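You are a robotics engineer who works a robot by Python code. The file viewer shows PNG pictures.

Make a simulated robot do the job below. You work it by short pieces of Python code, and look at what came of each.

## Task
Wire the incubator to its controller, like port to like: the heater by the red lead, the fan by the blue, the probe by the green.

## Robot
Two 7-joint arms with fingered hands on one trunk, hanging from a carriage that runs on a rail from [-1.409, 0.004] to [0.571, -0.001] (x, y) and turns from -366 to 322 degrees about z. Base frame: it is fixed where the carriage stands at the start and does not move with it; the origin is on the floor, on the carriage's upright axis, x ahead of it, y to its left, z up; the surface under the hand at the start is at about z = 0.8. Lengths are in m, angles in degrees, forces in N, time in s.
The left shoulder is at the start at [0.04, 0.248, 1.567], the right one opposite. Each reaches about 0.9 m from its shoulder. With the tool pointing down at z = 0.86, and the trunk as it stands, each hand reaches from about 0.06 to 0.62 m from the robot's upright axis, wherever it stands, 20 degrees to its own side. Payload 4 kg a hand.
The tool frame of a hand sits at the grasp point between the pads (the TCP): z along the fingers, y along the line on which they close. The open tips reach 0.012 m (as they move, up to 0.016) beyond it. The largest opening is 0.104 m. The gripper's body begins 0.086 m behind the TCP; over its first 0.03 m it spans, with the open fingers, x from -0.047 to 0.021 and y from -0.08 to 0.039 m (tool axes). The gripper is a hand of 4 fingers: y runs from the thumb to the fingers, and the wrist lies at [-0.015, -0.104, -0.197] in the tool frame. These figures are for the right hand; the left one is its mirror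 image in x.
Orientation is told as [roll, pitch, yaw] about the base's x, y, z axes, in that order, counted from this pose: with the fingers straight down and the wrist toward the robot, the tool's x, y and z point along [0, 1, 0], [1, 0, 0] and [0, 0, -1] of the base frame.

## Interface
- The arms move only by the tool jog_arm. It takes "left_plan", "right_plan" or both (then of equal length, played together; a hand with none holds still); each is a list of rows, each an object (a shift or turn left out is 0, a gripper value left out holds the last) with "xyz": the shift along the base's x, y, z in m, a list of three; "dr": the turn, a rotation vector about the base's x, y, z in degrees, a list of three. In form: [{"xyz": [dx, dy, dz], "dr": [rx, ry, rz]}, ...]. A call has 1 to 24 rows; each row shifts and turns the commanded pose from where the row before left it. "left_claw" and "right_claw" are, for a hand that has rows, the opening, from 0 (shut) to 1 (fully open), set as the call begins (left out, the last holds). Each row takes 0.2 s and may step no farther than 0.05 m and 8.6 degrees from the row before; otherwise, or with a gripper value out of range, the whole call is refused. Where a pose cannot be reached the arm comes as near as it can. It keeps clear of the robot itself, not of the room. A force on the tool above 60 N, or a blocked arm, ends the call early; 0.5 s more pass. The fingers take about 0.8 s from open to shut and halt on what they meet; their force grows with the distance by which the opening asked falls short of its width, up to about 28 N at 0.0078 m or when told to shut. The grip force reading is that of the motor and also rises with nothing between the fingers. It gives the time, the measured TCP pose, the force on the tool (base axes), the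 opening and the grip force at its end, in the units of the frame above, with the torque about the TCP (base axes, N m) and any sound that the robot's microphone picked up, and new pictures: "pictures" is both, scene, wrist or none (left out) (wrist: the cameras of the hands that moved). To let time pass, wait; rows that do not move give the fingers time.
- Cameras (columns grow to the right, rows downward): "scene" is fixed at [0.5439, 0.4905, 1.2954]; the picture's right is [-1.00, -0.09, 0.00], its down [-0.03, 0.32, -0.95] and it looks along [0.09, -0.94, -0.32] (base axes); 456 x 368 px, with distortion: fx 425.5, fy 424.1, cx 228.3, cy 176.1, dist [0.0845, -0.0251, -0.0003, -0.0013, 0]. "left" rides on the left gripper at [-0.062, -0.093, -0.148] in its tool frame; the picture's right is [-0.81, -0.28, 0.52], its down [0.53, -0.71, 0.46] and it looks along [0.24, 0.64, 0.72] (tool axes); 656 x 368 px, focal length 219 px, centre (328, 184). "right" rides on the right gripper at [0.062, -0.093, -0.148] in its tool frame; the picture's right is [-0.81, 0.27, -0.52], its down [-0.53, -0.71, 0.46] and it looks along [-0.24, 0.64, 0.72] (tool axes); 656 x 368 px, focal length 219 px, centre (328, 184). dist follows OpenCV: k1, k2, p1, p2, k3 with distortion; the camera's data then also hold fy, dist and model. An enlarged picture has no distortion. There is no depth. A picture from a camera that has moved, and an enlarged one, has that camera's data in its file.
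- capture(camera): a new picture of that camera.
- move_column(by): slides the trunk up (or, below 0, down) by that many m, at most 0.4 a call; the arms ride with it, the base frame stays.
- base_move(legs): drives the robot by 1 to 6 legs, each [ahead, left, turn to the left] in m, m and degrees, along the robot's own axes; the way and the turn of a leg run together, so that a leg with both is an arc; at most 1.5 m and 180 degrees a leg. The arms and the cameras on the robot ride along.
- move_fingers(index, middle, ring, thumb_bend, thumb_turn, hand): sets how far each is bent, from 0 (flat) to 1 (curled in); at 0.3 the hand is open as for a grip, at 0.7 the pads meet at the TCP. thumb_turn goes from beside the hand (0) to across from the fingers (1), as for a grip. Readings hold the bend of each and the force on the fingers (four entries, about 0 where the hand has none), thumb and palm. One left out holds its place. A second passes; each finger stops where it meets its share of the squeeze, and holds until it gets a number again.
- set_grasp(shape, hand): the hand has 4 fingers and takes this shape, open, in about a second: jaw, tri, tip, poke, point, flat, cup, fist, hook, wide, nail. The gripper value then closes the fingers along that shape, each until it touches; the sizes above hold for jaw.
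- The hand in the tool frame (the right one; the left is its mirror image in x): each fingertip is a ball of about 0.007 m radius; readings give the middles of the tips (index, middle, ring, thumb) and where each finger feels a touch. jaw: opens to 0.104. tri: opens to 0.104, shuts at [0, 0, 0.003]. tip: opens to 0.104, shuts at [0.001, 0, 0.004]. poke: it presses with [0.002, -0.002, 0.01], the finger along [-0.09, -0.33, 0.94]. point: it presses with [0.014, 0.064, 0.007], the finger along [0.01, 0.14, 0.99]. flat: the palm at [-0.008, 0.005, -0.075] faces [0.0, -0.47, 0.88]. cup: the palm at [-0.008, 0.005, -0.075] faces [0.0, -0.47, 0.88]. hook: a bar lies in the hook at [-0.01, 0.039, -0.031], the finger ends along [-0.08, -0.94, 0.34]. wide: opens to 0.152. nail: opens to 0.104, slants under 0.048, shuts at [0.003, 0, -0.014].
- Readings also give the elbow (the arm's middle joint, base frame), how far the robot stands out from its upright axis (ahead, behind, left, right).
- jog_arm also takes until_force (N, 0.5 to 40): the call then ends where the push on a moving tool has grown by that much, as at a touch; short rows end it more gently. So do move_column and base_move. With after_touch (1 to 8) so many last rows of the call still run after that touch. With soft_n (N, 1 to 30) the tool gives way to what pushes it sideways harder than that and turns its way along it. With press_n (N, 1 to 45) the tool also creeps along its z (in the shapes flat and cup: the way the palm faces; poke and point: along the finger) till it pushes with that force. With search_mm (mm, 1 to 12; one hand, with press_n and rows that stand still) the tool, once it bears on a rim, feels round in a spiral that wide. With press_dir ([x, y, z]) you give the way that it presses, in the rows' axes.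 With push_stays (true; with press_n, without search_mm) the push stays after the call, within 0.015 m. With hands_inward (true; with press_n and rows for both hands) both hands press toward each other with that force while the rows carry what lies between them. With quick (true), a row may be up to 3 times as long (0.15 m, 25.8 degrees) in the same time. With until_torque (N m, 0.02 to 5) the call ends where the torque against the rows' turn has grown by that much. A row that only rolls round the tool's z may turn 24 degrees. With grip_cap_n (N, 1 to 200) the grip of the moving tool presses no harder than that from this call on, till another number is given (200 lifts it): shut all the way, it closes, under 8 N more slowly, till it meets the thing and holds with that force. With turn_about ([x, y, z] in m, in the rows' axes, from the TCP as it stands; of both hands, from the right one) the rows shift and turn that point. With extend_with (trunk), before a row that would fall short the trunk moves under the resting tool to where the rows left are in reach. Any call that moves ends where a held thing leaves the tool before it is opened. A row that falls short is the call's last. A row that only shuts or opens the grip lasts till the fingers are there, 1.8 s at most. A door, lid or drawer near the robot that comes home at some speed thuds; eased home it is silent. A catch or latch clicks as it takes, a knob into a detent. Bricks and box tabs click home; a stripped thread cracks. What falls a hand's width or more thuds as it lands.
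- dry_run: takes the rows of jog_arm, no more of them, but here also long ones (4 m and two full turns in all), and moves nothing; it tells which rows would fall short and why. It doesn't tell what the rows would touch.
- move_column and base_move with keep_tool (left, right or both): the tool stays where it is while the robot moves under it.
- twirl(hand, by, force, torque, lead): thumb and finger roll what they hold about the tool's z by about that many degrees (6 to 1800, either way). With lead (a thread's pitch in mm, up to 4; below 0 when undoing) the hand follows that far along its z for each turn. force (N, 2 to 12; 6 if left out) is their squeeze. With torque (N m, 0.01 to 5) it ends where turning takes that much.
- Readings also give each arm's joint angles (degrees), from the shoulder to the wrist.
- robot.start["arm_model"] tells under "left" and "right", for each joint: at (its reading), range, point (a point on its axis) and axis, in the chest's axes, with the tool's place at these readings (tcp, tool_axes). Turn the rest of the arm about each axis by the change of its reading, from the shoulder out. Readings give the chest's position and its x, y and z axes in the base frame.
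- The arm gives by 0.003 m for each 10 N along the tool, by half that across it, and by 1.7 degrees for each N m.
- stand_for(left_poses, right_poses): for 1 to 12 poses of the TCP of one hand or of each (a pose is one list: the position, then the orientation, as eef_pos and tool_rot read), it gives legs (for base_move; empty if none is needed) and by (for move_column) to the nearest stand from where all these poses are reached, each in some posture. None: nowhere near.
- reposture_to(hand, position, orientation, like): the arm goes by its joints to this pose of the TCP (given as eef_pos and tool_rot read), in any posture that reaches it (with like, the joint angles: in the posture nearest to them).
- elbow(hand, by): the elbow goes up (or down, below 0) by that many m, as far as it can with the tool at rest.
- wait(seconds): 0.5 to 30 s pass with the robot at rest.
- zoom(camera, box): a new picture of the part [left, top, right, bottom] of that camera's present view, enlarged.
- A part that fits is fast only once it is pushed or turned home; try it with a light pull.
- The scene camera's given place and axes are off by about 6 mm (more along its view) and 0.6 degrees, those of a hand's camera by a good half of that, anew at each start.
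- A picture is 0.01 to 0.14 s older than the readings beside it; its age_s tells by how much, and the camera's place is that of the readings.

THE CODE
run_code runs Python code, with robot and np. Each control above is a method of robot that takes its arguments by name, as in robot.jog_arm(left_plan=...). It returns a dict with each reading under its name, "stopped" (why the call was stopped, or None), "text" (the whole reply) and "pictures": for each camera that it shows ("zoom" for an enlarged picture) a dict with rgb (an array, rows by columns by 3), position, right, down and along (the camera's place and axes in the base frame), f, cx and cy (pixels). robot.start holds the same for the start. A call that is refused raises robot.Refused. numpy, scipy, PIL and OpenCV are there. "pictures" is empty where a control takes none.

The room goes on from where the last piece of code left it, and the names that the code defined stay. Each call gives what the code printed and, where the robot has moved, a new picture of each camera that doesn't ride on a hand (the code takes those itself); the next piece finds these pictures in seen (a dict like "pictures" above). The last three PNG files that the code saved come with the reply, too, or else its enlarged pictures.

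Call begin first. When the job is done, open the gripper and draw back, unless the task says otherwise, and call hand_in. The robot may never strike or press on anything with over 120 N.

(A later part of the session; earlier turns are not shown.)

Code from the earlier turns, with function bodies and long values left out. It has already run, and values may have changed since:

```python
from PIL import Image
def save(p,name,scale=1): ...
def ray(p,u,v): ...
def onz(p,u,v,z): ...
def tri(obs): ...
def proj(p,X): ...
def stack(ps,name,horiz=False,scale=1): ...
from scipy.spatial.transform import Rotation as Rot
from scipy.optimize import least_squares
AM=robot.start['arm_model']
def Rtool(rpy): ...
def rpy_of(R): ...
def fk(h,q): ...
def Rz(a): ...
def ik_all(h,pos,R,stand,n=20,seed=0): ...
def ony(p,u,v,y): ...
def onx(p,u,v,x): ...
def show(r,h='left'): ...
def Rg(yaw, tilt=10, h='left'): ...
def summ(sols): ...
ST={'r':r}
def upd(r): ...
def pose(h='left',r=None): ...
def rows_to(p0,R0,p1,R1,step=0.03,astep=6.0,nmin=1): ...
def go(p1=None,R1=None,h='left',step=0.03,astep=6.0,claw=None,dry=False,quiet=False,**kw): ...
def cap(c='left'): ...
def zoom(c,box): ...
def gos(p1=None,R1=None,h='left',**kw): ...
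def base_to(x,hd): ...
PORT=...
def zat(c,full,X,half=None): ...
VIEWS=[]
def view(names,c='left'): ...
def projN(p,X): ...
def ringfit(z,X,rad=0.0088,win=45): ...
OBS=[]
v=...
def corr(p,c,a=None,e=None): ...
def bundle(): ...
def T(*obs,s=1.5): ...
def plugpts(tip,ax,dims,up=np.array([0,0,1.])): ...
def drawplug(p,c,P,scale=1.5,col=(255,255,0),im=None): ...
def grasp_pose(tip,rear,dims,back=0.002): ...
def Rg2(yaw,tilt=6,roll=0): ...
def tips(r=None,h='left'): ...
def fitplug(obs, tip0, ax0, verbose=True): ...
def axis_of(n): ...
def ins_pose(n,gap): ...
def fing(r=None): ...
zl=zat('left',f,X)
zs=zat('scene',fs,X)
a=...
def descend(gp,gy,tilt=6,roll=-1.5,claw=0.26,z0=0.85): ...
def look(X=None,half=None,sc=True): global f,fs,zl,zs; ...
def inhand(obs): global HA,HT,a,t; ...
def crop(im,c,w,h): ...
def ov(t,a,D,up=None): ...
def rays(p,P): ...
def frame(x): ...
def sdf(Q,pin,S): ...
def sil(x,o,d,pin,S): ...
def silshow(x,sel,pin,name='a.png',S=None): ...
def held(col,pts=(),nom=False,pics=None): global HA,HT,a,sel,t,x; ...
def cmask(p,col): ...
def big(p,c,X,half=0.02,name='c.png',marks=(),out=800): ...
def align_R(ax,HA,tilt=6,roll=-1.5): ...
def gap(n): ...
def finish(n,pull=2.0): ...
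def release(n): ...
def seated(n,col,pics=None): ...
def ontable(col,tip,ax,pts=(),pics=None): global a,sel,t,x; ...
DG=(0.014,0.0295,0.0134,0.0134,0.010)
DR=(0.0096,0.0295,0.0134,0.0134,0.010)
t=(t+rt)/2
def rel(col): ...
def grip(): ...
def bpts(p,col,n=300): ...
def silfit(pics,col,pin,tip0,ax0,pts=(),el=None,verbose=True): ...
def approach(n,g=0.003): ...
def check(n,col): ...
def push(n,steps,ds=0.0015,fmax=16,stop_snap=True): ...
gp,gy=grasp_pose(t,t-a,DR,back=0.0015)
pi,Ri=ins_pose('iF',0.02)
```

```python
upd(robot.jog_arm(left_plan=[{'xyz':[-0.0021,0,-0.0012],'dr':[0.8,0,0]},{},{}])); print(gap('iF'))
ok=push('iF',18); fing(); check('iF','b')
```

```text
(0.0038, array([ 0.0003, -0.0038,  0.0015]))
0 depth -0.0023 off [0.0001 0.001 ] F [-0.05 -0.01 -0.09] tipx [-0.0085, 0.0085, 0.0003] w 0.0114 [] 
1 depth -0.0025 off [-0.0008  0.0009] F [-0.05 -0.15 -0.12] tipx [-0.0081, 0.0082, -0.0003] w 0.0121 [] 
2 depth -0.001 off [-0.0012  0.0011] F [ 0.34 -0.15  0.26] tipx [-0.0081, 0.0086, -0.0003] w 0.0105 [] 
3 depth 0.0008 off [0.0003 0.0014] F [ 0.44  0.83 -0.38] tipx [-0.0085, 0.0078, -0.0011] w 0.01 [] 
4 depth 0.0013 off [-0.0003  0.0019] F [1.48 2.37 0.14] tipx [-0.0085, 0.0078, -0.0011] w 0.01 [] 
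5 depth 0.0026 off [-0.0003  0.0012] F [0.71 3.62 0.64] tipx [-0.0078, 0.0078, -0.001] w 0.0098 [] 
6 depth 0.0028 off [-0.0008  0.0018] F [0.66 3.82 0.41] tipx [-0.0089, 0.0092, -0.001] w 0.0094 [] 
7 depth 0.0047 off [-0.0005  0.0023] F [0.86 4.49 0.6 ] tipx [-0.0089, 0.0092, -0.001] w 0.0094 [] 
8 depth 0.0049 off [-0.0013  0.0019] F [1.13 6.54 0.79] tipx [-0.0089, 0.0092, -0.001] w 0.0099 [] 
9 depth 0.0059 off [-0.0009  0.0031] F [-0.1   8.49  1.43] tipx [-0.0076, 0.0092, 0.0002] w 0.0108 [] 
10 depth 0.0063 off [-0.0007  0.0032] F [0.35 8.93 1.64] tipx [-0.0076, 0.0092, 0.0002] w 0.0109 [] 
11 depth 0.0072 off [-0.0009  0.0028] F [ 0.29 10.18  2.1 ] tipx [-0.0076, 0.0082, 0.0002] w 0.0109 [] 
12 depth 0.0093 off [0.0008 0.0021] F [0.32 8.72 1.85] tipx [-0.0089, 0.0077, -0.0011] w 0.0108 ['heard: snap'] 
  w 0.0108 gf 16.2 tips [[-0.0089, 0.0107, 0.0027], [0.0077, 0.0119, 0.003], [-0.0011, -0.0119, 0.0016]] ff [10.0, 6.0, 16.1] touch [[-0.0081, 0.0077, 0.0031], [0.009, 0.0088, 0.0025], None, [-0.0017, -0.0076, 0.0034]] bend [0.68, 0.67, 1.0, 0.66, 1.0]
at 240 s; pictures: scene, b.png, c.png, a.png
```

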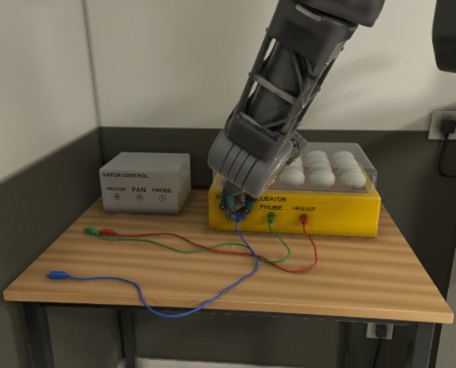

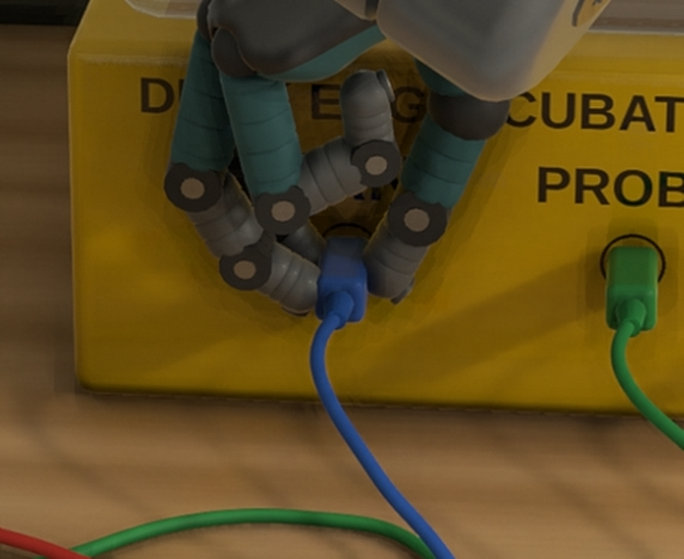

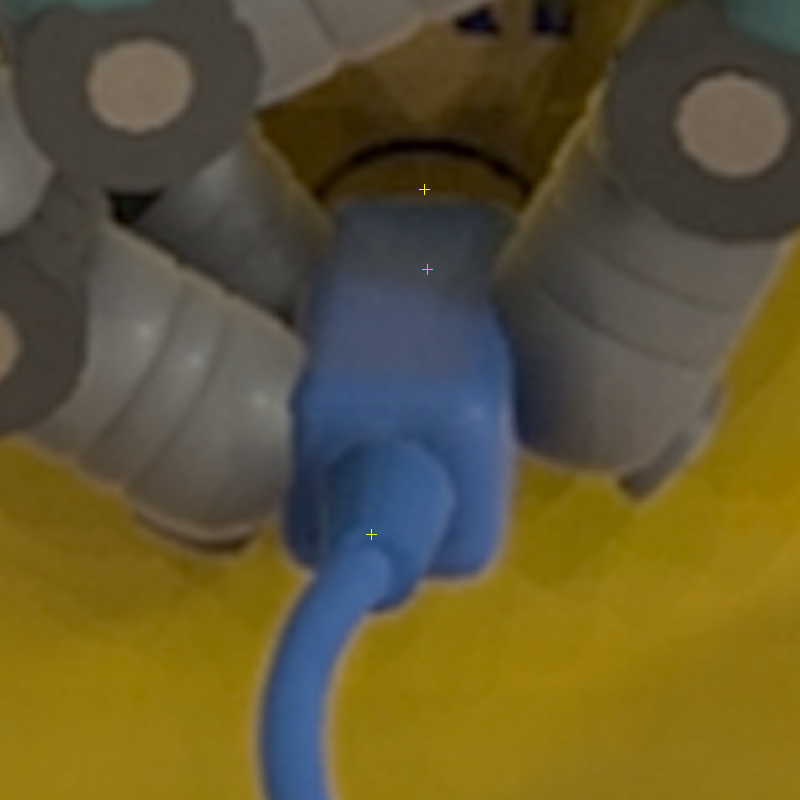

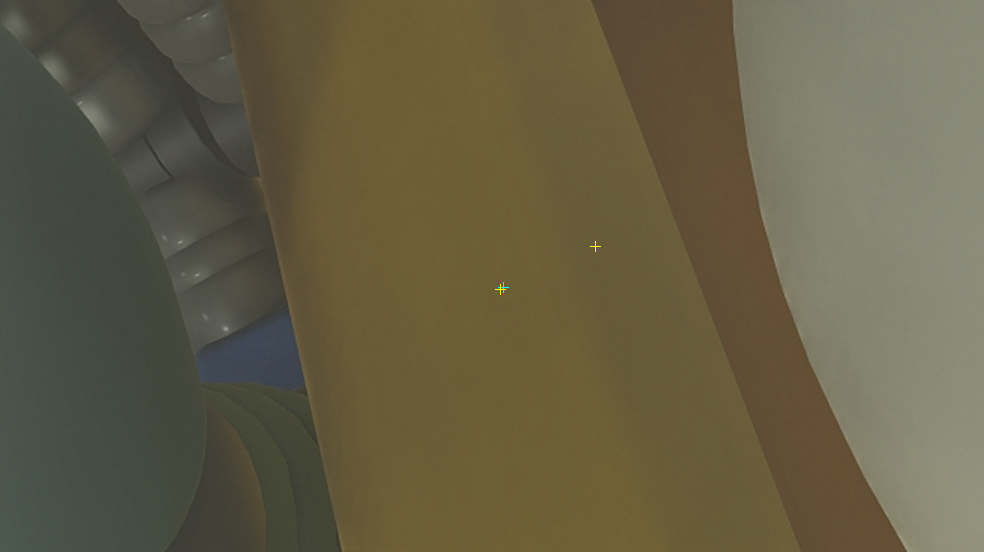

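```python
upd(robot.jog_arm(left_plan=[{'xyz':[0,0,0.0015]},{}]))
push('iF',2,stop_snap=False); finish('iF',1.0); release('iF')
gos([0.535,-0.43,0.935],Rg2(0,6,0),until_force=5)
f=cap(); print(corr(f,'left')['position'])
zz=[zat('left',f,PORT[n]+[0,0.01,0]) for n in('iF','iP','iH')]; stack([z for z in zz if z is not None],'a.png'); save(f,'b.png',1.5)
```

```text
0 depth 0.01 off [-0.0004  0.0012] F [ 0.66  9.01 -0.13] tipx [-0.0089, 0.0079, -0.0011] w 0.011 [] 
1 depth 0.0103 off [-0.0007  0.0015] F [ 0.57 10.57  2.  ] tipx [-0.0089, 0.0079, -0.0003] w 0.011 [] 
 back 0 depth 0.0103 F [ 0.41 10.16  2.1 ] []
 back 1 depth 0.0101 F [0.19 8.23 1.47] []
 back 2 depth 0.0098 F [ 1.4   6.11 -0.97] []
 back 3 depth 0.0097 F [ 1.63  3.83 -2.14] []
 back 4 depth 0.0102 F [ 0.62  3.01 -1.1 ] []
 back 5 depth 0.0104 F [ 0.71  1.08 -3.  ] []
 back 6 depth 0.0101 F [-1.15  0.17 -2.33] []
 back 7 depth 0.0089 F [ 0.08 -2.18 -3.09] []
F [0.11, 0.83, -0.94] (-0.0089, array([0.0001, 0.0089, 0.0004]))
  w 0.0288 gf 0.1 tips [[-0.007, 0.0206, 0.0043], [0.0088, 0.0206, 0.0043], [-0.0001, -0.0218, 0.0032]] ff [0.0, 0.0, 0.0] touch None bend [0.59, 0.59, 0.95, 0.59, 1.0]
stop None | pos [0.6089, -0.402, 0.916] rot [-5.8, -1.3, 3.0] F [0.2, 0.3, 0.0] T [-0.03, -0.04, -0.01] w 0.0288 gf 0.0 elbow [0.612, -0.0359, 1.1201] q [11.2, 29.6, -32.9, 99.5, -7.0, -102.3, 111.0]
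stop None | pos [0.5374, -0.4291, 0.934] rot [-5.9, -0.4, -0.2] F [0.4, 0.0, 0.4] T [0.02, 0.05, 0.0] w 0.0288 gf 0.1 elbow [0.5772, -0.076, 1.109] q [16.3, 22.4, -38.2, 98.5, -9.6, -107.2, 110.5]
[ 0.446  -0.4767  1.086 ]
at 262 s; pictures: scene, a.png, b.png
```

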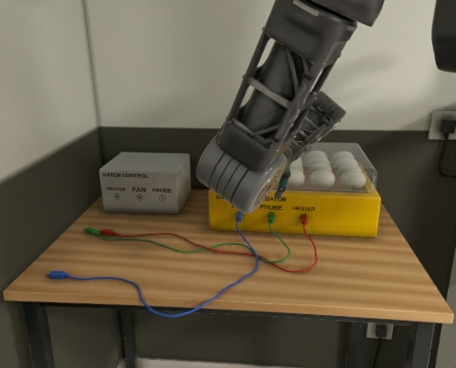

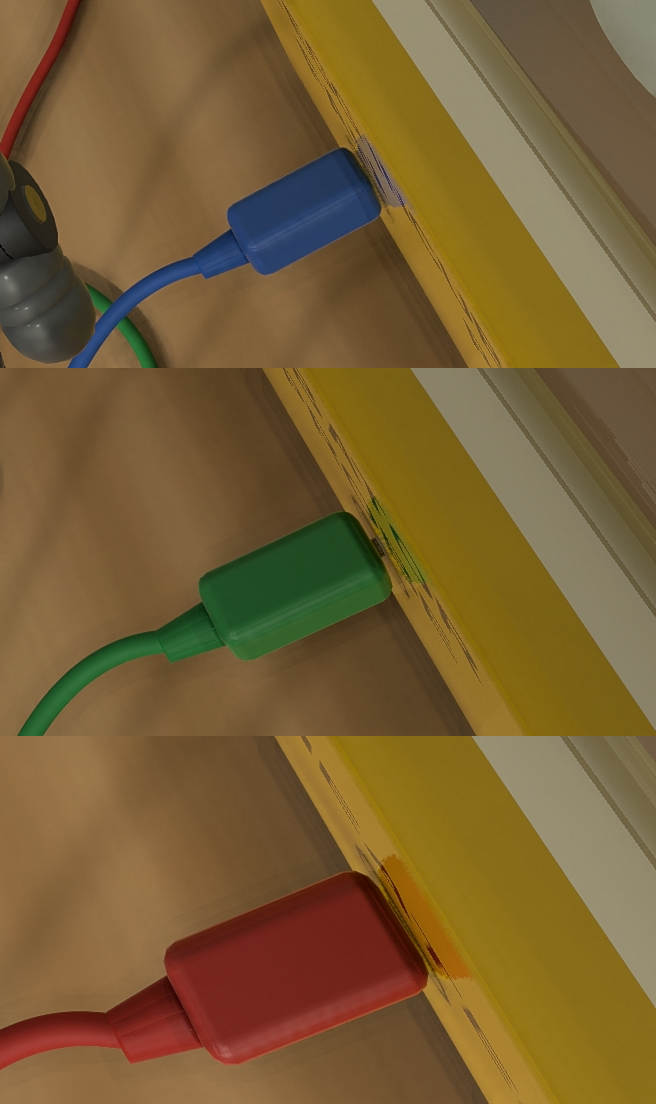

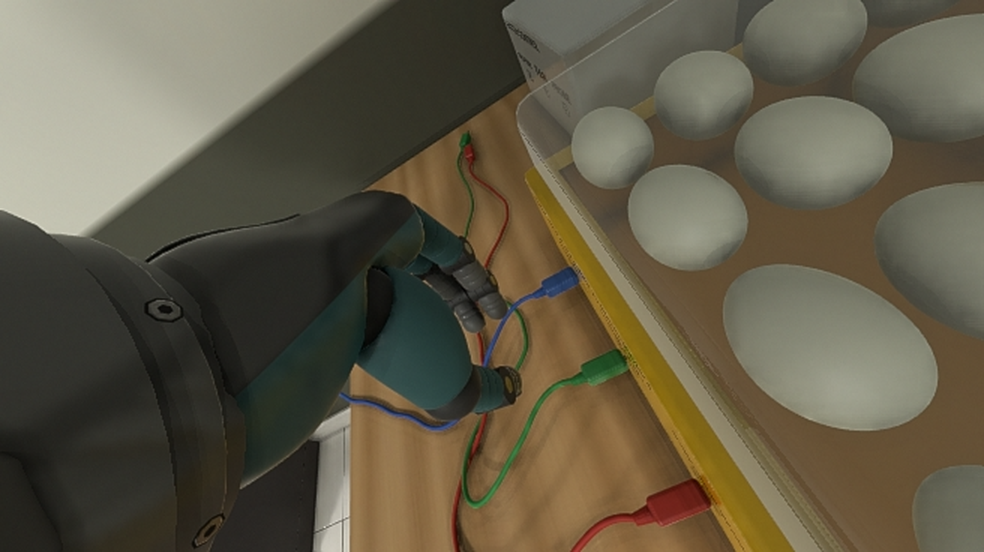

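```python
def fam(sols):
    out=[]
    for q,e,w in sorted(sols,key=lambda s:s[1][0]):
        if q[5]>0: q=q.copy(); q[4]=(q[4]+360)%360-180; q[5]=-q[5]; q[6]=(q[6]+360)%360-180
        out.append((q.astype(int).tolist(),e.tolist()))
    return out
for stand in [(0.57,-120,1.50),(0.57,-110,1.45)]:
    print(stand)
    for nm,pos,yaw in [('pickB',(0.975,-0.258,0.813),90),('pickR',(0.943,-0.456,0.813),90),('pickG',(0.985,-0.462,0.813),60),('insH',(0.959,-0.57,0.857),0),('insP',(0.829,-0.57,0.857),0)]:
        F_=fam(ik_all('left',pos,Rg2(yaw),stand,n=8)); print(' ',nm,len(F_))
        for s in F_[::max(1,len(F_)//3)]+F_[-1:]: print('     ',s)
```

```text
(0.57, -120, 1.5)
  pickB 5
      ([25, -12, 110, 79, -60, -74, 127], [0.668, -0.25, 1.203])
      ([24, -12, 108, 79, -59, -75, 128], [0.669, -0.244, 1.2])
      ([-36, 24, 14, 79, 36, -89, -170], [0.958, -0.101, 1.244])
      ([25, 67, -110, 79, 106, -39, -152], [0.986, -0.351, 1.357])
      ([153, 121, 145, 79, 76, -62, -151], [1.028, -0.242, 1.327])
      ([153, 121, 145, 79, 76, -62, -151], [1.028, -0.242, 1.327])
  pickR 4
      ([37, 8, 107, 43, -80, -79, 151], [0.741, -0.355, 1.241])
      ([41, 51, -117, 43, 128, -62, -171], [0.898, -0.395, 1.319])
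      ([24, 52, -79, 43, 101, -71, -167], [0.922, -0.362, 1.299])
      ([21, 51, -71, 43, 95, -73, -167], [0.924, -0.355, 1.294])
      ([21, 51, -71, 43, 95, -73, -167], [0.924, -0.355, 1.294])
  pickG 4
      ([26, 2, 86, 52, -68, -73, 128], [0.73, -0.302, 1.209])
      ([53, 15, 145, 52, -135, -46, 135], [0.737, -0.409, 1.293])
      ([-3, 40, -14, 52, 36, -85, 170], [0.931, -0.275, 1.245])
      ([28, 56, -91, 52, 87, -64, -178], [0.935, -0.368, 1.317])
      ([28, 56, -91, 52, 87, -64, -178], [0.935, -0.368, 1.317])
  insH 5
      ([31, -9, 88, 69, -71, -41, 73], [0.662, -0.292, 1.221])
      ([24, -9, 78, 69, -64, -47, 77], [0.68, -0.269, 1.206])
      ([14, -5, 63, 69, -53, -55, 83], [0.716, -0.24, 1.188])
      ([61, 56, -137, 69, 61, -49, 170], [0.907, -0.428, 1.384])
      ([40, 62, -103, 69, 49, -58, 162], [0.947, -0.391, 1.36])
      ([40, 62, -103, 69, 49, -58, 162], [0.947, -0.391, 1.36])
  insP 6
      ([55, -18, 119, 71, -119, -27, 97], [0.576, -0.34, 1.306])
      ([22, -18, 64, 71, -71, -56, 93], [0.634, -0.233, 1.211])
      ([31, 52, -79, 71, 39, -76, 161], [0.909, -0.38, 1.31])
      ([21, 50, -63, 71, 31, -80, 156], [0.915, -0.357, 1.289])
(0.57, -110, 1.45)
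  pickB 5
      ([29, -21, 100, 89, -65, -80, 125], [0.657, -0.232, 1.173])
      ([-9, -11, 51, 89, -24, -104, 150], [0.763, -0.082, 1.128])
      ([-30, 25, 12, 89, 31, -102, -170], [0.966, -0.058, 1.184])
      ([15, 72, -82, 89, 86, -60, -145], [1.057, -0.26, 1.324])
      ([-21, 62, -32, 89, 70, -75, -148], [1.064, -0.184, 1.285])
      ([-21, 62, -32, 89, 70, -75, -148], [1.064, -0.184, 1.285])
  pickR 4
      ([49, -2, 108, 52, -93, -79, 148], [0.727, -0.354, 1.229])
      ([14, 13, 29, 52, -9, -106, 170], [0.835, -0.247, 1.152])
      ([63, 44, -140, 52, 133, -63, -168], [0.919, -0.39, 1.316])
      ([57, 48, -126, 52, 121, -67, -165], [0.936, -0.376, 1.307])
      ([57, 48, -126, 52, 121, -67, -165], [0.936, -0.376, 1.307])
  pickG 5
      ([42, -8, 97, 60, -91, -68, 123], [0.703, -0.322, 1.207])
      ([55, -3, 120, 60, -114, -56, 126], [0.708, -0.367, 1.25])
      ([36, -8, 87, 60, -81, -74, 124], [0.71, -0.3, 1.189])
      ([6, 39, -19, 60, 31, -96, 169], [0.955, -0.241, 1.195])
      ([36, 55, -86, 61, 75, -77, -176], [0.98, -0.326, 1.281])
      ([36, 55, -86, 61, 75, -77, -176], [0.98, -0.326, 1.281])
  insH 5
      ([23, -13, 60, 74, -62, -57, 76], [0.697, -0.238, 1.16])
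      ([2, 17, 11, 74, -21, -80, 104], [0.873, -0.194, 1.143])
      ([62, 56, -121, 74, 53, -63, 159], [0.97, -0.372, 1.342])
      ([57, 58, -112, 74, 50, -66, 157], [0.978, -0.361, 1.333])
      ([25, 57, -63, 74, 32, -76, 144], [0.998, -0.302, 1.274])
      ([25, 57, -63, 74, 32, -76, 144], [0.998, -0.302, 1.274])
  insP 5
      ([18, -19, 42, 74, -65, -67, 92], [0.668, -0.203, 1.159])
      ([7, 2, 11, 74, -37, -84, 106], [0.779, -0.195, 1.132])
      ([8, 22, -15, 74, -11, -92, 123], [0.872, -0.23, 1.154])
      ([56, 46, -106, 74, 50, -78, 162], [0.92, -0.383, 1.303])
      ([31, 44, -66, 74, 29, -88, 150], [0.936, -0.325, 1.241])
      ([31, 44, -66, 74, 29, -88, 150], [0.936, -0.325, 1.241])
at 262 s; pictures: none, as the robot has not moved
```

```python
gos([0.55,-0.37,0.95],Rg2(0,6,0))
o=upd(robot.move_column(by=0.11,until_force=8)); show(o)
base_to(0.45,-78); base_to(0.45,-120); o=base_to(0.568,-120)
print(o['text'])
f=cap(); save(f,'a.png',1.5)
```

```text
stop None | pos [0.5495, -0.3672, 0.9502] rot [-6.1, 0.2, 0.4] F [1.1, 0.4, 0.0] T [0.01, 0.01, -0.03] w 0.0288 gf 0.1 elbow [0.6055, -0.0198, 1.1153] q [7.8, 29.4, -35.4, 112.0, -8.1, -110.6, 111.9]
stop None | pos [0.5503, -0.3691, 1.0592] rot [-6.0, 0.2, 0.4] F [-0.9, 0.3, -0.4] T [0.05, 0.02, 0.03] w 0.0288 gf 0.1 elbow [0.6068, -0.0215, 1.2211] q [8.1, 29.5, -35.7, 112.1, -7.8, -110.9, 112.1]
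None [0.4448, -0.0, 1.5076] [0.4453, -0.0013, -77.9] R [0.2174, -0.6039, 1.4004] [-0.1012, -0.1891, 1.5585]
stop None | pos [0.7935, -0.3713, 1.0607] rot [-6.0, 0.2, 0.5] F [0.6, -0.6, 0.0] T [0.02, -0.01, 0.02] w 0.0288 gf 0.0 elbow [0.8493, -0.0234, 1.2236] q [8.1, 29.5, -35.7, 112.1, -7.8, -110.9, 112.1]
None [0.4493, -0.0014, 1.5077] [0.4555, 0.0023, -120.0] R [-0.1241, -0.2921, 1.4007] [-0.0772, 0.2255, 1.5524]
stop None | pos [0.4579, -0.5091, 1.0598] rot [-5.9, 0.3, -41.9] F [0.2, -0.2, -0.2] T [0.03, -0.03, 0.0] w 0.0288 gf 0.1 elbow [0.7358, -0.2917, 1.2225] q [8.1, 29.5, -35.8, 112.0, -7.8, -111.0, 112.1]
None [0.5683, -0.0019, 1.508] [0.5639, 0.0009, -120.0] R [-0.0057, -0.2937, 1.3996] [0.0404, 0.2284, 1.5542]
stop None | pos [0.5773, -0.5093, 1.0586] rot [-6.0, 0.3, -41.9] F [0.0, -0.8, -0.3] T [0.03, 0.0, 0.0] w 0.0288 gf 0.1 elbow [0.8549, -0.29, 1.2229] q [8.1, 29.5, -35.7, 112.1, -7.8, -110.9, 112.1]
time: 276.4
left_eef_pos: [0.5773, -0.5093, 1.0586]
left_tool_rot: [-6.0, 0.3, -41.9]
left_force: [0.0, -0.8, -0.3]
left_torque: [0.03, 0.0, 0.0]
left_grip_width: 0.0288
left_grasp_force: 0.1
left_shape: tri
left_bend: [0.59, 0.59, 0.95, 0.59, 1.0]
left_finger forces: [0.0, 0.1, 0.0, 0.0, 0.1, 0.0]
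left_fingertips: [[-0.007, 0.0206, 0.0043], [0.0088, 0.0206, 0.0043], [0.0252, -0.0069, -0.0547], [-0.0001, -0.0218, 0.0032]]
left_joint angles: [8.1, 29.5, -35.7, 112.1, -7.8, -110.9, 112.1]
left_elbow: [0.8549, -0.29, 1.2229]
right_eef_pos: [-0.0057, -0.2937, 1.3996]
right_tool_rot: [-0.1, -59.7, -119.2]
right_force: [-0.2, -0.4, 0.4]
right_torque: [0.01, -0.02, -0.05]
right_grip_width: 0.0295
right_grasp_force: 0.0
right_shape: jaw
right_bend: [0.58, 0.58, 0.58, 0.59, 1.0]
right_finger forces: [0.1, 0.0, 0.1, 0.0, 0.0, 0.0]
right_fingertips: [[0.0062, 0.0227, 0.0045], [-0.0109, 0.0209, 0.0044], [-0.0273, 0.023, 0.0], [-0.0002, -0.0233, 0.0028]]
right_joint angles: [-1.5, 100.5, -21.4, 134.7, -38.6, -52.4, 126.7]
right_elbow: [0.0404, 0.2284, 1.5542]
trunk travel left (down, up): [-0.63, 0.133]
robot x, y, heading: [0.5639, 0.0009, -120.0]
stands out: [0.567, 0.094, 0.471, 0.645]
chest position: [0.5683, -0.0019, 1.508]
chest axes: [[-0.505, -0.8631, 0.0], [0.8631, -0.505, 0.0003], [-0.0003, 0.0001, 1.0]]
stops so far: 1, the hardest at 65 N
at 276 s; pictures: scene, a.png
```

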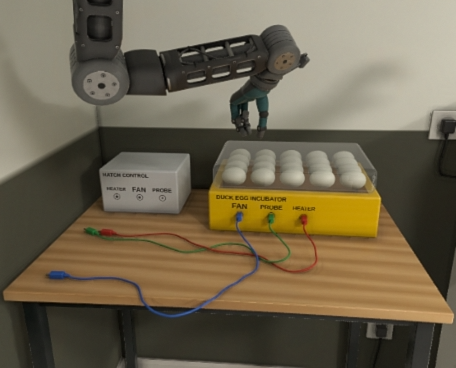

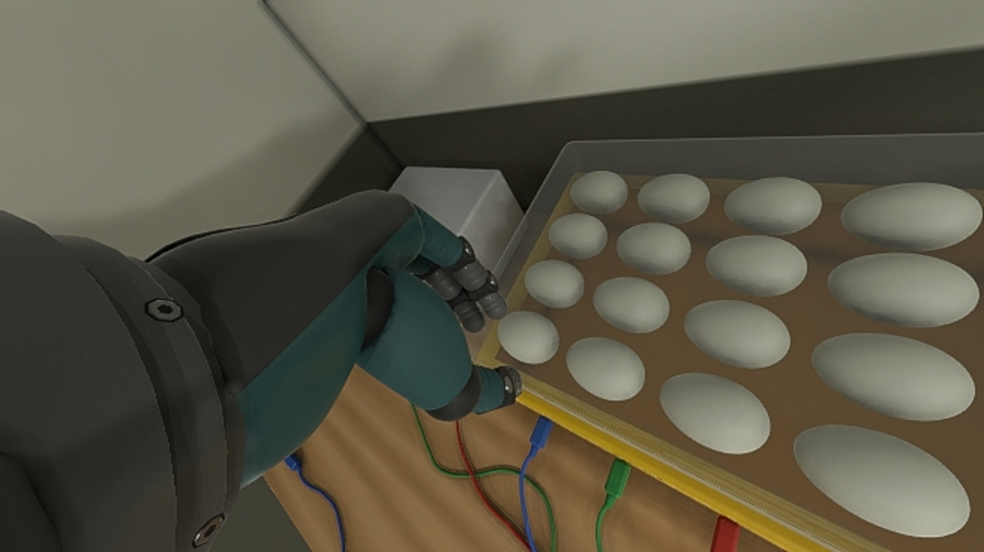

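```python
def gom(p1=None,R1=None,step=0.015,astep=4,chunk=4,exmax=0.965,claw=None,quiet=False,**kw):
    p0,R0=pose()
    if p1 is None: p1=p0
    if R1 is None: R1=R0
    rows=rows_to(p0,R0,p1,R1,step,astep)
    rr=rows if len(rows)<=24 else rows_to(p0,R0,p1,R1,9,999,24)
    t=robot.dry_run(left_plan=rr)['text']
    if 'every row is in reach' not in t: print(t); raise RuntimeError('not in reach')
    while rows:
        a={'left_plan':rows[:chunk]}; rows=rows[chunk:]
        if claw is not None: a['left_claw']=claw
        o=upd(robot.jog_arm(**a,**kw))
        if o['stopped'] or o['left_elbow'][0]>exmax: show(o); raise RuntimeError('stopped or elbow near the wall')
    if not quiet: show(o)
    return o
gom([0.76,-0.45,1.04],Rg2(-25,6,0))
gom([0.84,-0.45,0.92],Rg2(-20,6,0))
v=view(['cH','cF','cP']); save(v['full'],'c.png',1.5)
look(np.array([0.965,-0.458,0.808]))
```

```text
stop None | pos [0.7471, -0.4537, 1.0422] rot [-6.1, 0.2, -26.3] F [-0.6, 0.0, -0.1] T [0.02, 0.03, 0.0] w 0.0288 gf 0.1 elbow [0.9834, -0.218, 1.276] q [-22.1, 44.0, -16.4, 127.1, -2.0, -107.0, 127.1]
Traceback (most recent call last):
  File "code54", line 17, in <module>
    gom([0.76,-0.45,1.04],Rg2(-25,6,0))
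    ~~~^^^^^^^^^^^^^^^^^^^^^^^^^^^^^^^^
  File "code54", line 14, in gom
    if o['stopped'] or o['left_elbow'][0]>exmax: show(o); raise RuntimeError('stopped or elbow near the wall')
                                                          ^^^^^^^^^^^^^^^^^^^^^^^^^^^^^^^^^^^^^^^^^^^^^^^^^^^^
RuntimeError: stopped or elbow near the wall
at 280 s; pictures: scene
```

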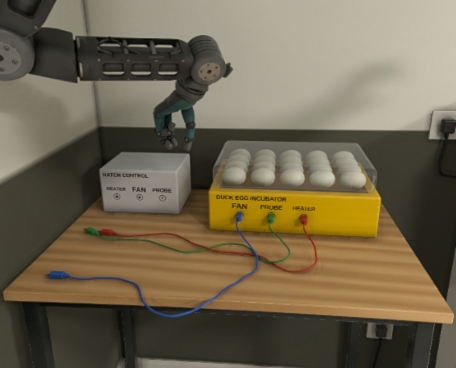

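```python
gom([0.745,-0.44,0.91],Rg2(-15,6,0),exmax=0.992,chunk=2)
def stand_now():
    r=ST['r']; return np.array(r['chest position']),np.array(r['chest axes']).T
def fkw(q):
    C,Rc=stand_now(); t,R,pts=fk('left',q); return Rc@t+C,Rc@R,pts@Rc.T+C
def ik_q3(pos,R,q0,q3):
    rg=np.array(AM['left']['range']); idx=[0,1,3,4,5,6]
    def full(z): q=np.zeros(7); q[idx]=z; q[2]=q3; return q
    def f(z):
        t,Rq,_=fkw(full(z)); return np.r_[(t-pos)*5,Rot.from_matrix(Rq@R.T).as_rotvec()]
    s=least_squares(f,np.array(q0,float)[idx]); return full(s.x),s.cost
q=np.array(ST['r']['left_joint angles']); p0,R0=pose(); print(fkw(q)[0],p0)
def family(pos,R,q,rng):
    out=[]
    for q3 in rng:
        q,c=ik_q3(np.array(pos),R,q,q3); out.append(q); print('  ',q.round(0),fkw(q)[2][3].round(3),'' if c<1e-8 else 'X')
    return out
family(p0,R0,q,np.arange(q[2],90,15));
```

```text
stop None | pos [0.745, -0.4405, 0.9099] rot [-5.9, -0.3, -15.0] F [-0.9, 0.4, -0.3] T [0.01, 0.03, 0.04] w 0.0288 gf 0.1 elbow [0.9249, -0.1962, 1.2278] q [-16.4, 31.6, -23.6, 102.5, -8.8, -97.1, 137.3]
[ 0.7457 -0.4411  0.9106] [ 0.745  -0.4405  0.9099]
   [-16.  31. -24. 102.  -9. -97. 137.] [ 0.926 -0.194  1.227] 
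   [-22.  14.  -9. 102. -25. -92. 122.] [ 0.874 -0.123  1.203] 
   [-22.  -6.   6. 102. -41. -82. 106.] [ 0.785 -0.066  1.197] 
   [-17. -24.  21. 102. -53. -69.  94.] [ 0.691 -0.045  1.211] 
   [ -9. -37.  36. 102. -62. -58.  86.] [ 0.618 -0.054  1.236] 
   [  1. -45.  51. 102. -68. -48.  80.] [ 0.569 -0.074  1.261] 
   [ 12. -49.  66. 102. -72. -40.  76.] [ 0.535 -0.099  1.283] 
   [ 24. -52.  81. 102. -76. -33.  73.] [ 0.511 -0.125  1.304]
at 284 s; pictures: scene
```

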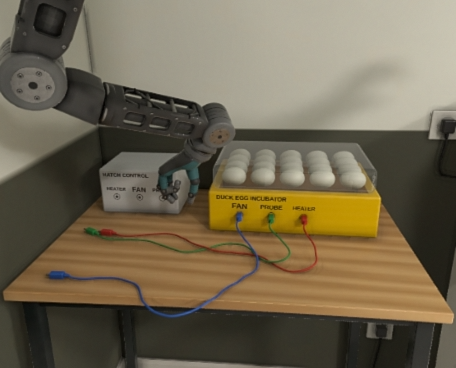

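```python
o=upd(robot.elbow(hand='left',by=-0.04)); show(o)
gom([0.84,-0.47,0.91],Rg2(-10,6,0),chunk=3)
v=view(['cH','cF','cP']); save(v['full'],'c.png',1.5)
look(np.array([0.965,-0.458,0.808]))
```

```text
stop None | pos [0.7455, -0.4403, 0.91] rot [-5.8, -0.2, -15.0] F [-0.2, -0.4, 0.7] T [0.0, -0.06, 0.02] w 0.0288 gf 0.0 elbow [0.8714, -0.1215, 1.2046] q [-21.9, 13.5, -7.4, 102.4, -25.7, -91.7, 120.4]
stop None | pos [0.8395, -0.4693, 0.9093] rot [-6.2, -0.2, -10.2] F [0.2, 0.1, -0.7] T [-0.05, 0.0, 0.02] w 0.0288 gf 0.0 elbow [0.9014, -0.1222, 1.2143] q [-25.4, 17.5, 3.9, 100.9, -18.8, -86.0, 117.7]
at 288 s; pictures: scene, c.png, a.png, b.png
```

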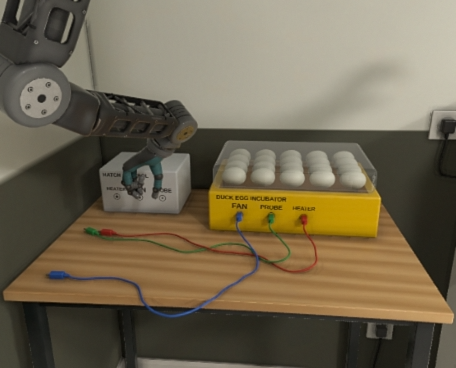

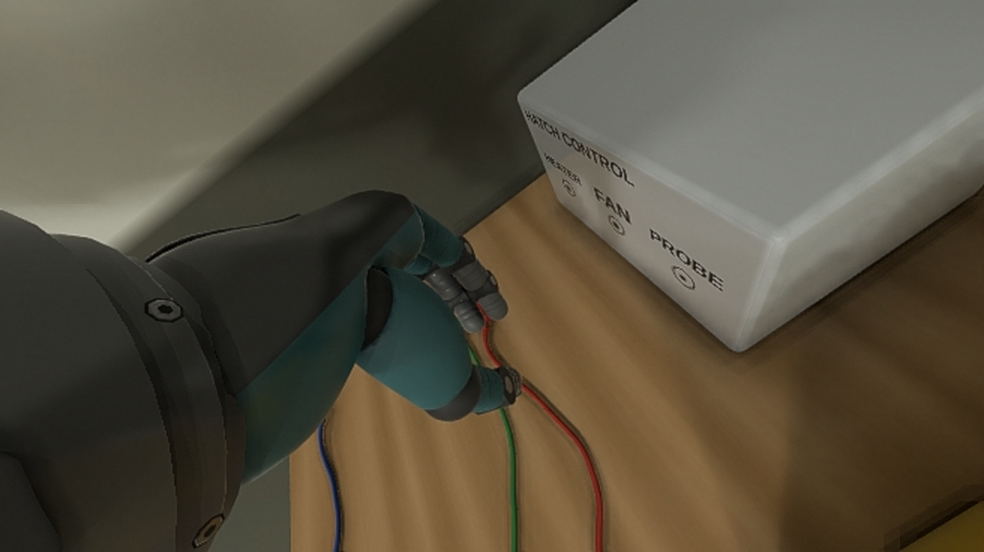

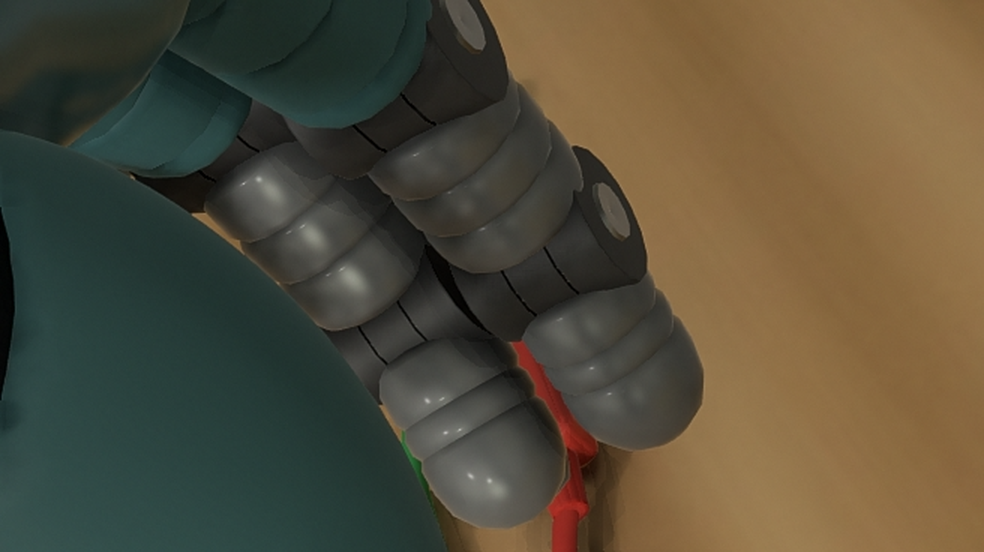

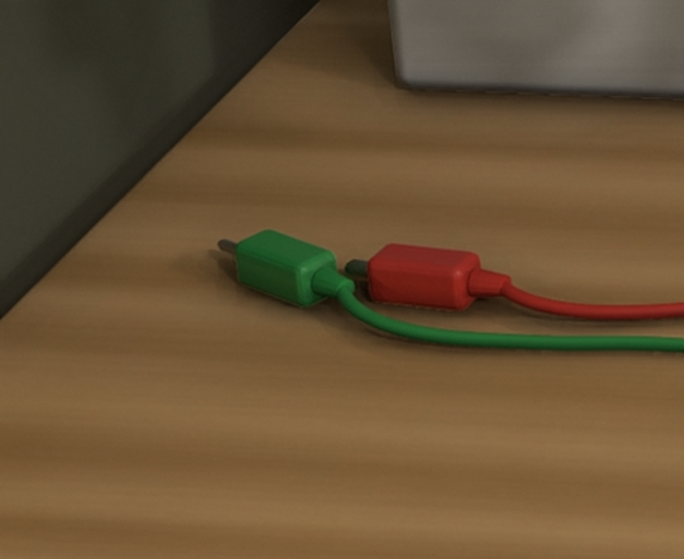

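```python
q=np.array(ST['r']['left_joint angles']); p0,R0=pose()
qs=family(p0,R0,q,np.arange(q[2]+12,70,12))
print('pick red'); family([0.943,-0.456,0.813],Rg2(85),[25,8,80,43,-60,-80,155],[50,65,80,95,110])
print('pick blue'); family([0.975,-0.258,0.813],Rg2(90),[25,-12,110,79,-60,-74,127],[50,65,80,95,110])
for qq in qs[:2]:
    o=upd(robot.reposture_to(hand='left',position=p0.tolist(),orientation=rpy_of(R0).tolist(),like=qq.tolist())); show(o)
```

```text
[-23.   1.  16. 101. -31. -79. 104.] [ 0.825 -0.085  1.198] 
   [-17. -13.  28. 101. -41. -71.  92.] [ 0.747 -0.074  1.195] 
   [-10. -23.  40. 101. -48. -63.  83.] [ 0.681 -0.082  1.203] 
   [ -1. -31.  52. 101. -53. -55.  76.] [ 0.63  -0.1    1.217] 
   [  8. -36.  64. 101. -57. -48.  69.] [ 0.591 -0.124  1.234] 
pick red
   [ 12.  13.  50.  43. -21. -93. 162.] [ 0.801 -0.284  1.208] 
   [ 18.   9.  65.  43. -37. -90. 157.] [ 0.776 -0.297  1.212] 
   [ 24.   7.  80.  43. -53. -86. 152.] [ 0.756 -0.315  1.22 ] 
   [ 31.   7.  95.  43. -69. -80. 149.] [ 0.742 -0.335  1.233] 
   [ 37.   8. 110.  43. -85. -75. 148.] [ 0.736 -0.358  1.249] 
pick blue
   [-18.  -3.  50.  77.  -6. -96. 161.] [ 0.808 -0.093  1.193] 
   [ -8. -10.  65.  77. -22. -93. 151.] [ 0.756 -0.119  1.185] 
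   [  2. -13.  80.  77. -35. -88. 142.] [ 0.716 -0.156  1.186] 
   [ 13. -13.  95.  77. -48. -82. 134.] [ 0.688 -0.2    1.193] 
   [ 24. -11. 110.  77. -60. -74. 128.] [ 0.672 -0.249  1.208] 
stop None | pos [0.8399, -0.4689, 0.9094] rot [-6.6, -0.1, -10.2] F [0.0, 0.4, 0.3] T [0.0, 0.02, -0.03] w 0.0288 gf 0.0 elbow [0.8265, -0.0838, 1.1935] q [-22.8, 1.2, 16.0, 101.2, -31.0, -79.2, 103.9]
stop None | pos [0.8403, -0.4693, 0.9084] rot [-6.2, 0.0, -10.3] F [0.0, 0.5, -0.5] T [-0.05, -0.01, -0.04] w 0.0288 gf 0.0 elbow [0.8235, -0.0854, 1.1978] q [-22.7, 1.3, 16.0, 101.1, -30.9, -79.5, 103.7]
at 290 s; pictures: scene
```

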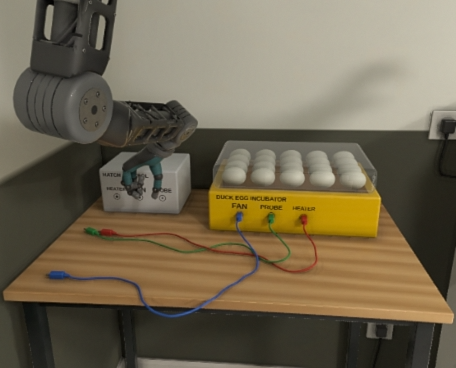

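```python
print([l for l in o['text'].split('\n') if not l.startswith(('left_','right_'))])
gom([0.87,-0.46,0.90],Rg2(25,6,0),chunk=3)
v=view(['cH','cF','cP'])
gom([0.88,-0.46,0.89],Rg2(55,6,0),chunk=3)
look(np.array([0.965,-0.458,0.808])); save(f,'c.png',1.5)
```

```text
['time: 290.0', 'trunk travel left (down, up): [-0.63, 0.133]', 'robot x, y, heading: [0.5642, 0.0009, -120.0]', 'stands out: [0.567, 0.126, 0.525, 0.646]', 'chest position: [0.5688, -0.002, 1.5079]', 'chest axes: [[-0.505, -0.8631, 0.0], [0.8631, -0.505, 0.0], [0.0, 0.0, 1.0]]', 'stops so far: 1, the hardest at 65 N']
stop None | pos [0.8686, -0.4608, 0.9021] rot [-6.1, -0.1, 25.2] F [0.1, 0.3, 0.8] T [-0.04, -0.03, 0.02] w 0.0288 gf 0.0 elbow [0.8374, -0.1412, 1.1905] q [-15.1, 8.1, 16.1, 91.3, -19.8, -99.2, 132.1]
stop None | pos [0.8799, -0.4608, 0.8903] rot [-5.6, -0.3, 54.7] F [-0.2, 0.5, -0.1] T [-0.01, -0.01, -0.02] w 0.0288 gf 0.0 elbow [0.7974, -0.1869, 1.1847] q [-3.6, 4.7, 28.2, 79.3, -19.1, -106.7, 146.6]
at 296 s; pictures: scene, a.png, b.png, c.png
```

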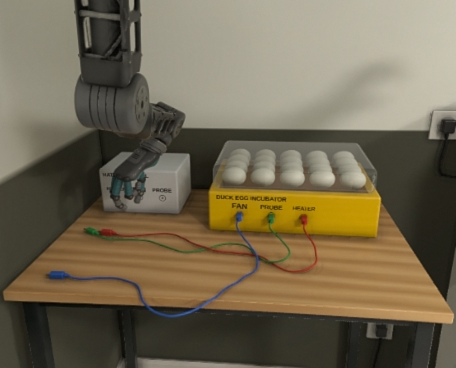

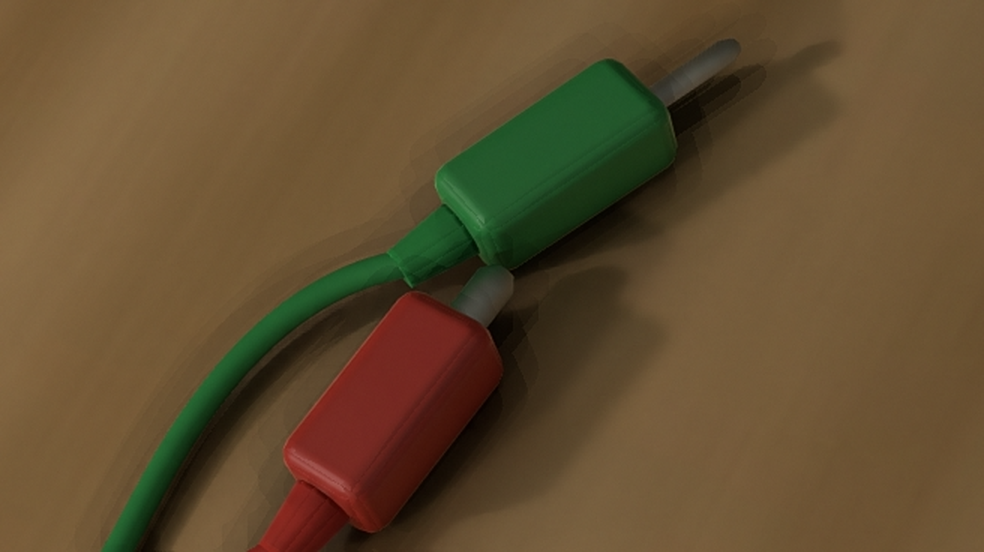

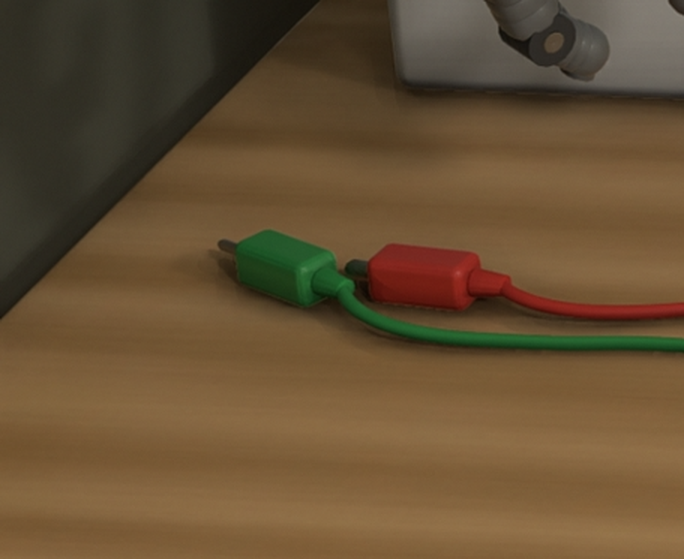

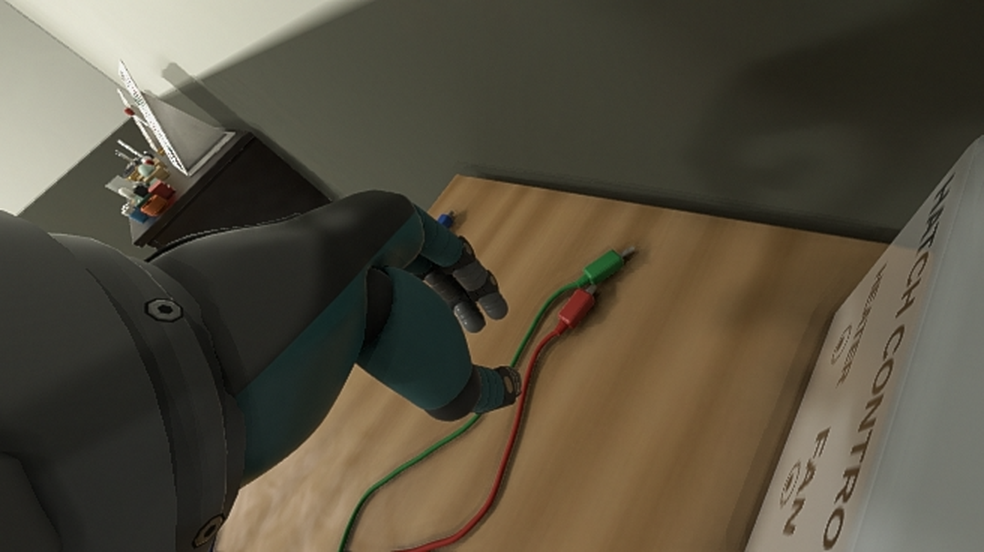

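```python
for vi in range(8,len(VIEWS)):
    for n,z in VIEWS[vi]['z'].items():
        uv,s,rd=ringfit(corr(z,'left'),PORT[n],rad=0.0083); print(vi,n,round(s,2),round(rd,4),(uv-projN(corr(z,'left'),[PORT[n]])[0]).round(1)); OBS.append((vi,n,uv,s))
bundle()
t0,_=T((zl,'left',735,46),(zs,'scene',219,244)); r0,_=T((zl,'left',399,269),(zs,'scene',347,288)); print(t0,r0)
ontable('g',t0,t0-r0,[(zl,'left',735,46,'tip'),(zs,'scene',219,244,'tip')]); tg,ag=t.copy(),a.copy(); Image.open('c.png').save('a.png')
t0,_=T((zl,'left',500,272),(zs,'scene',346,267)); r0=onz(corr(zs,'scene'),508/1.5,286/1.5,0.808)
ontable('r',t0,t0-r0); tr,ar=t.copy(),a.copy()
gp,gy=grasp_pose(tg,tg-ag,DG,back=0.0015); print(gp,gy)
R=Rg2(gy); PP=plugpts(tr,ar,DR); print(((PP-gp)@Rg2(gy,0)).round(4))
```

```text
8 cH 0.56 0.0085 [16.5 -5.5]
8 cF 0.76 0.0085 [18.9 -5.7]
8 cP 1.02 0.0086 [22.3 -6.9]
9 cH 0.59 0.0085 [15.7 -7.3]
9 cF 0.71 0.0086 [19.2 -7.7]
9 cP 0.85 0.0087 [ 25.4 -11.7]
rms 0.12303125599090711
left [ 0.0008 -0.0019  0.0023  0.0032  0.0025  0.0049] [0.0012 0.0017 0.002  0.002  0.0023 0.0024]
scene [-0.0011  0.0014 -0.0072 -0.0029  0.001   0.0083] [0.0048 0.0054 0.0026 0.0049 0.0043 0.0025]
iF [ 0.6074 -0.4927  0.8509] [0.0009 0.0009 0.0027]
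iP [ 0.5271 -0.4906  0.8508] [0.001  0.001  0.0027]
iH [ 0.447  -0.4885  0.8507] [0.001  0.0011 0.0027]
cH [ 0.9593 -0.5908  0.8513] [0.0014 0.0013 0.0028]
cF [ 0.8942 -0.5895  0.8512] [0.0012 0.0012 0.0028]
cP [ 0.8293 -0.5883  0.8512] [0.0011 0.0011 0.0027]
[[ 0.      0.     -0.      0.     -0.      0.    ]
 [-0.0001  0.0002  0.0002  0.0003  0.0008  0.0012]
 [ 0.0009 -0.     -0.      0.0004 -0.0011 -0.0021]
 [-0.0003 -0.0006 -0.0003 -0.0011  0.0016 -0.0004]
 [-0.0006  0.0003  0.0001 -0.0002 -0.0006 -0.0009]
 [-0.0001 -0.0005  0.0001 -0.0018  0.0007  0.0003]
 [-0.0001  0.0002 -0.0003  0.0013  0.      0.0003]
 [ 0.      0.     -0.      0.      0.     -0.    ]
 [ 0.0006  0.0005  0.0001  0.0012 -0.0015  0.002 ]
 [-0.0004 -0.0001  0.     -0.0002  0.0008 -0.0016]]
[ 1.01   -0.4715  0.808 ] [ 0.9627 -0.446   0.8086]
tip [ 1.0096 -0.4712  0.8082] az/el/roll [-29.4  -0.9  -8.2] n [166, 117] rms mm [0.27, 0.23]
tip [ 0.9686 -0.459   0.8079] az/el/roll [-9.3 -0.3 -8.9] n [192, 146] rms mm [0.2, 0.26]
[ 0.9832 -0.4564  0.8082] 60.63396863514777
[[ 0.0182 -0.019   0.0069]
 [ 0.0182 -0.019  -0.0065]
 [ 0.0228 -0.0064  0.0069]
 [ 0.0228 -0.0064 -0.0065]
 [ 0.046  -0.0291  0.0068]
 [ 0.0459 -0.0291 -0.0066]
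 [ 0.0505 -0.0165  0.0068]
 [ 0.0505 -0.0165 -0.0066]
 [ 0.0115 -0.0094  0.0003]
 [ 0.0205 -0.0127  0.0002]
 [ 0.0482 -0.0228  0.0001]
 [ 0.0576 -0.0262  0.    ]]
at 296 s; pictures: a.png, c.png
```

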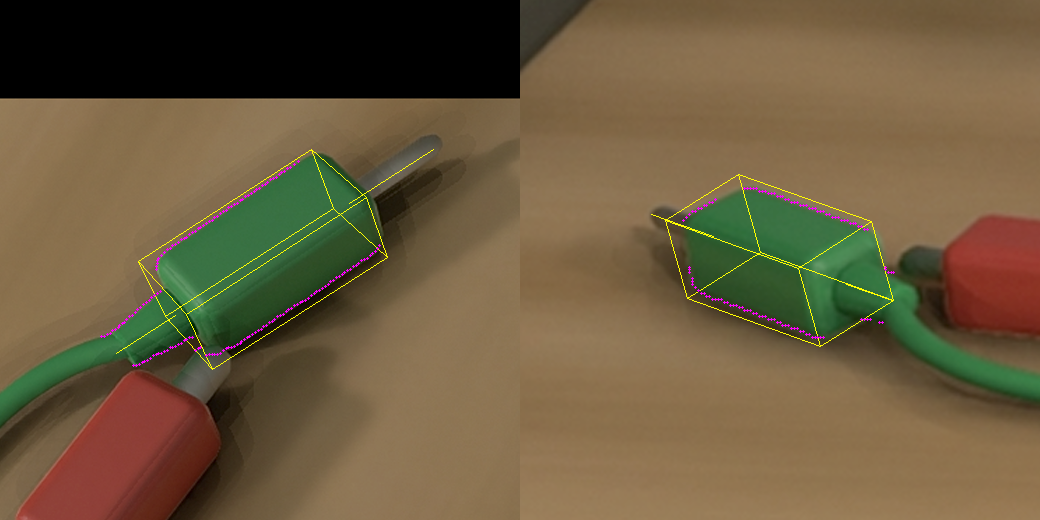

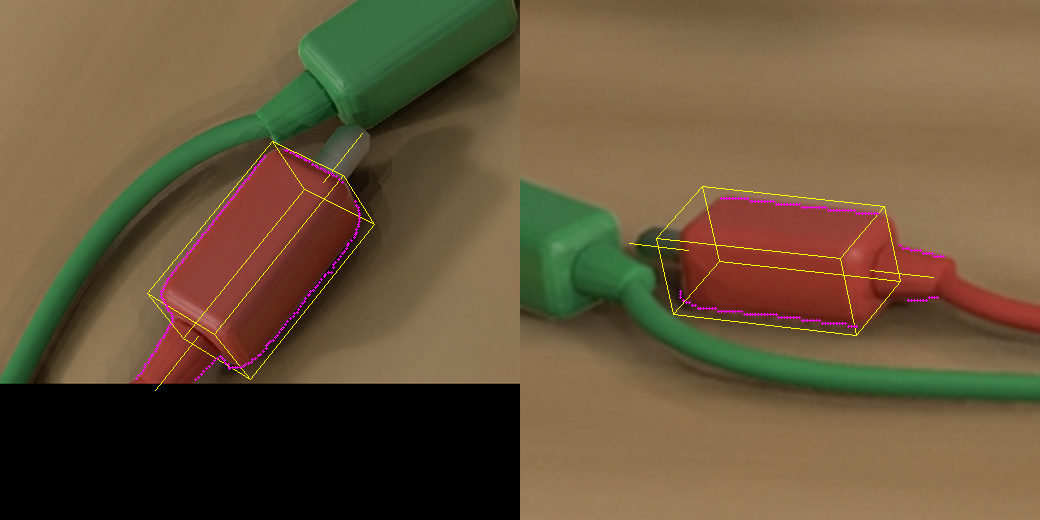

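```python
gom([0.95,-0.455,0.87],Rg2(gy,6,-1.5),chunk=3,claw=0.25)
gom([gp[0],gp[1],0.835],Rg2(gy,6,-1.5),chunk=3,step=0.01,until_force=4)
look(tg-ag*0.02); save(f,'c.png',1.5)
```

```text
stop None | pos [0.9509, -0.4531, 0.8675] rot [-6.2, -1.1, 60.8] F [-0.3, -0.1, 0.0] T [-0.01, 0.0, 0.0] w 0.026 gf 0.1 elbow [0.8231, -0.2042, 1.1887] q [-3.4, 10.2, 33.8, 70.2, -15.3, -101.9, 147.4]
stop None | pos [0.9823, -0.4566, 0.8364] rot [-6.0, -1.4, 60.8] F [-0.6, -0.1, 0.6] T [0.0, -0.04, 0.01] w 0.026 gf 0.1 elbow [0.8344, -0.2334, 1.1997] q [0.0, 14.5, 34.9, 57.2, -14.8, -94.2, 146.9]
at 300 s; pictures: scene, a.png, b.png, c.png
```

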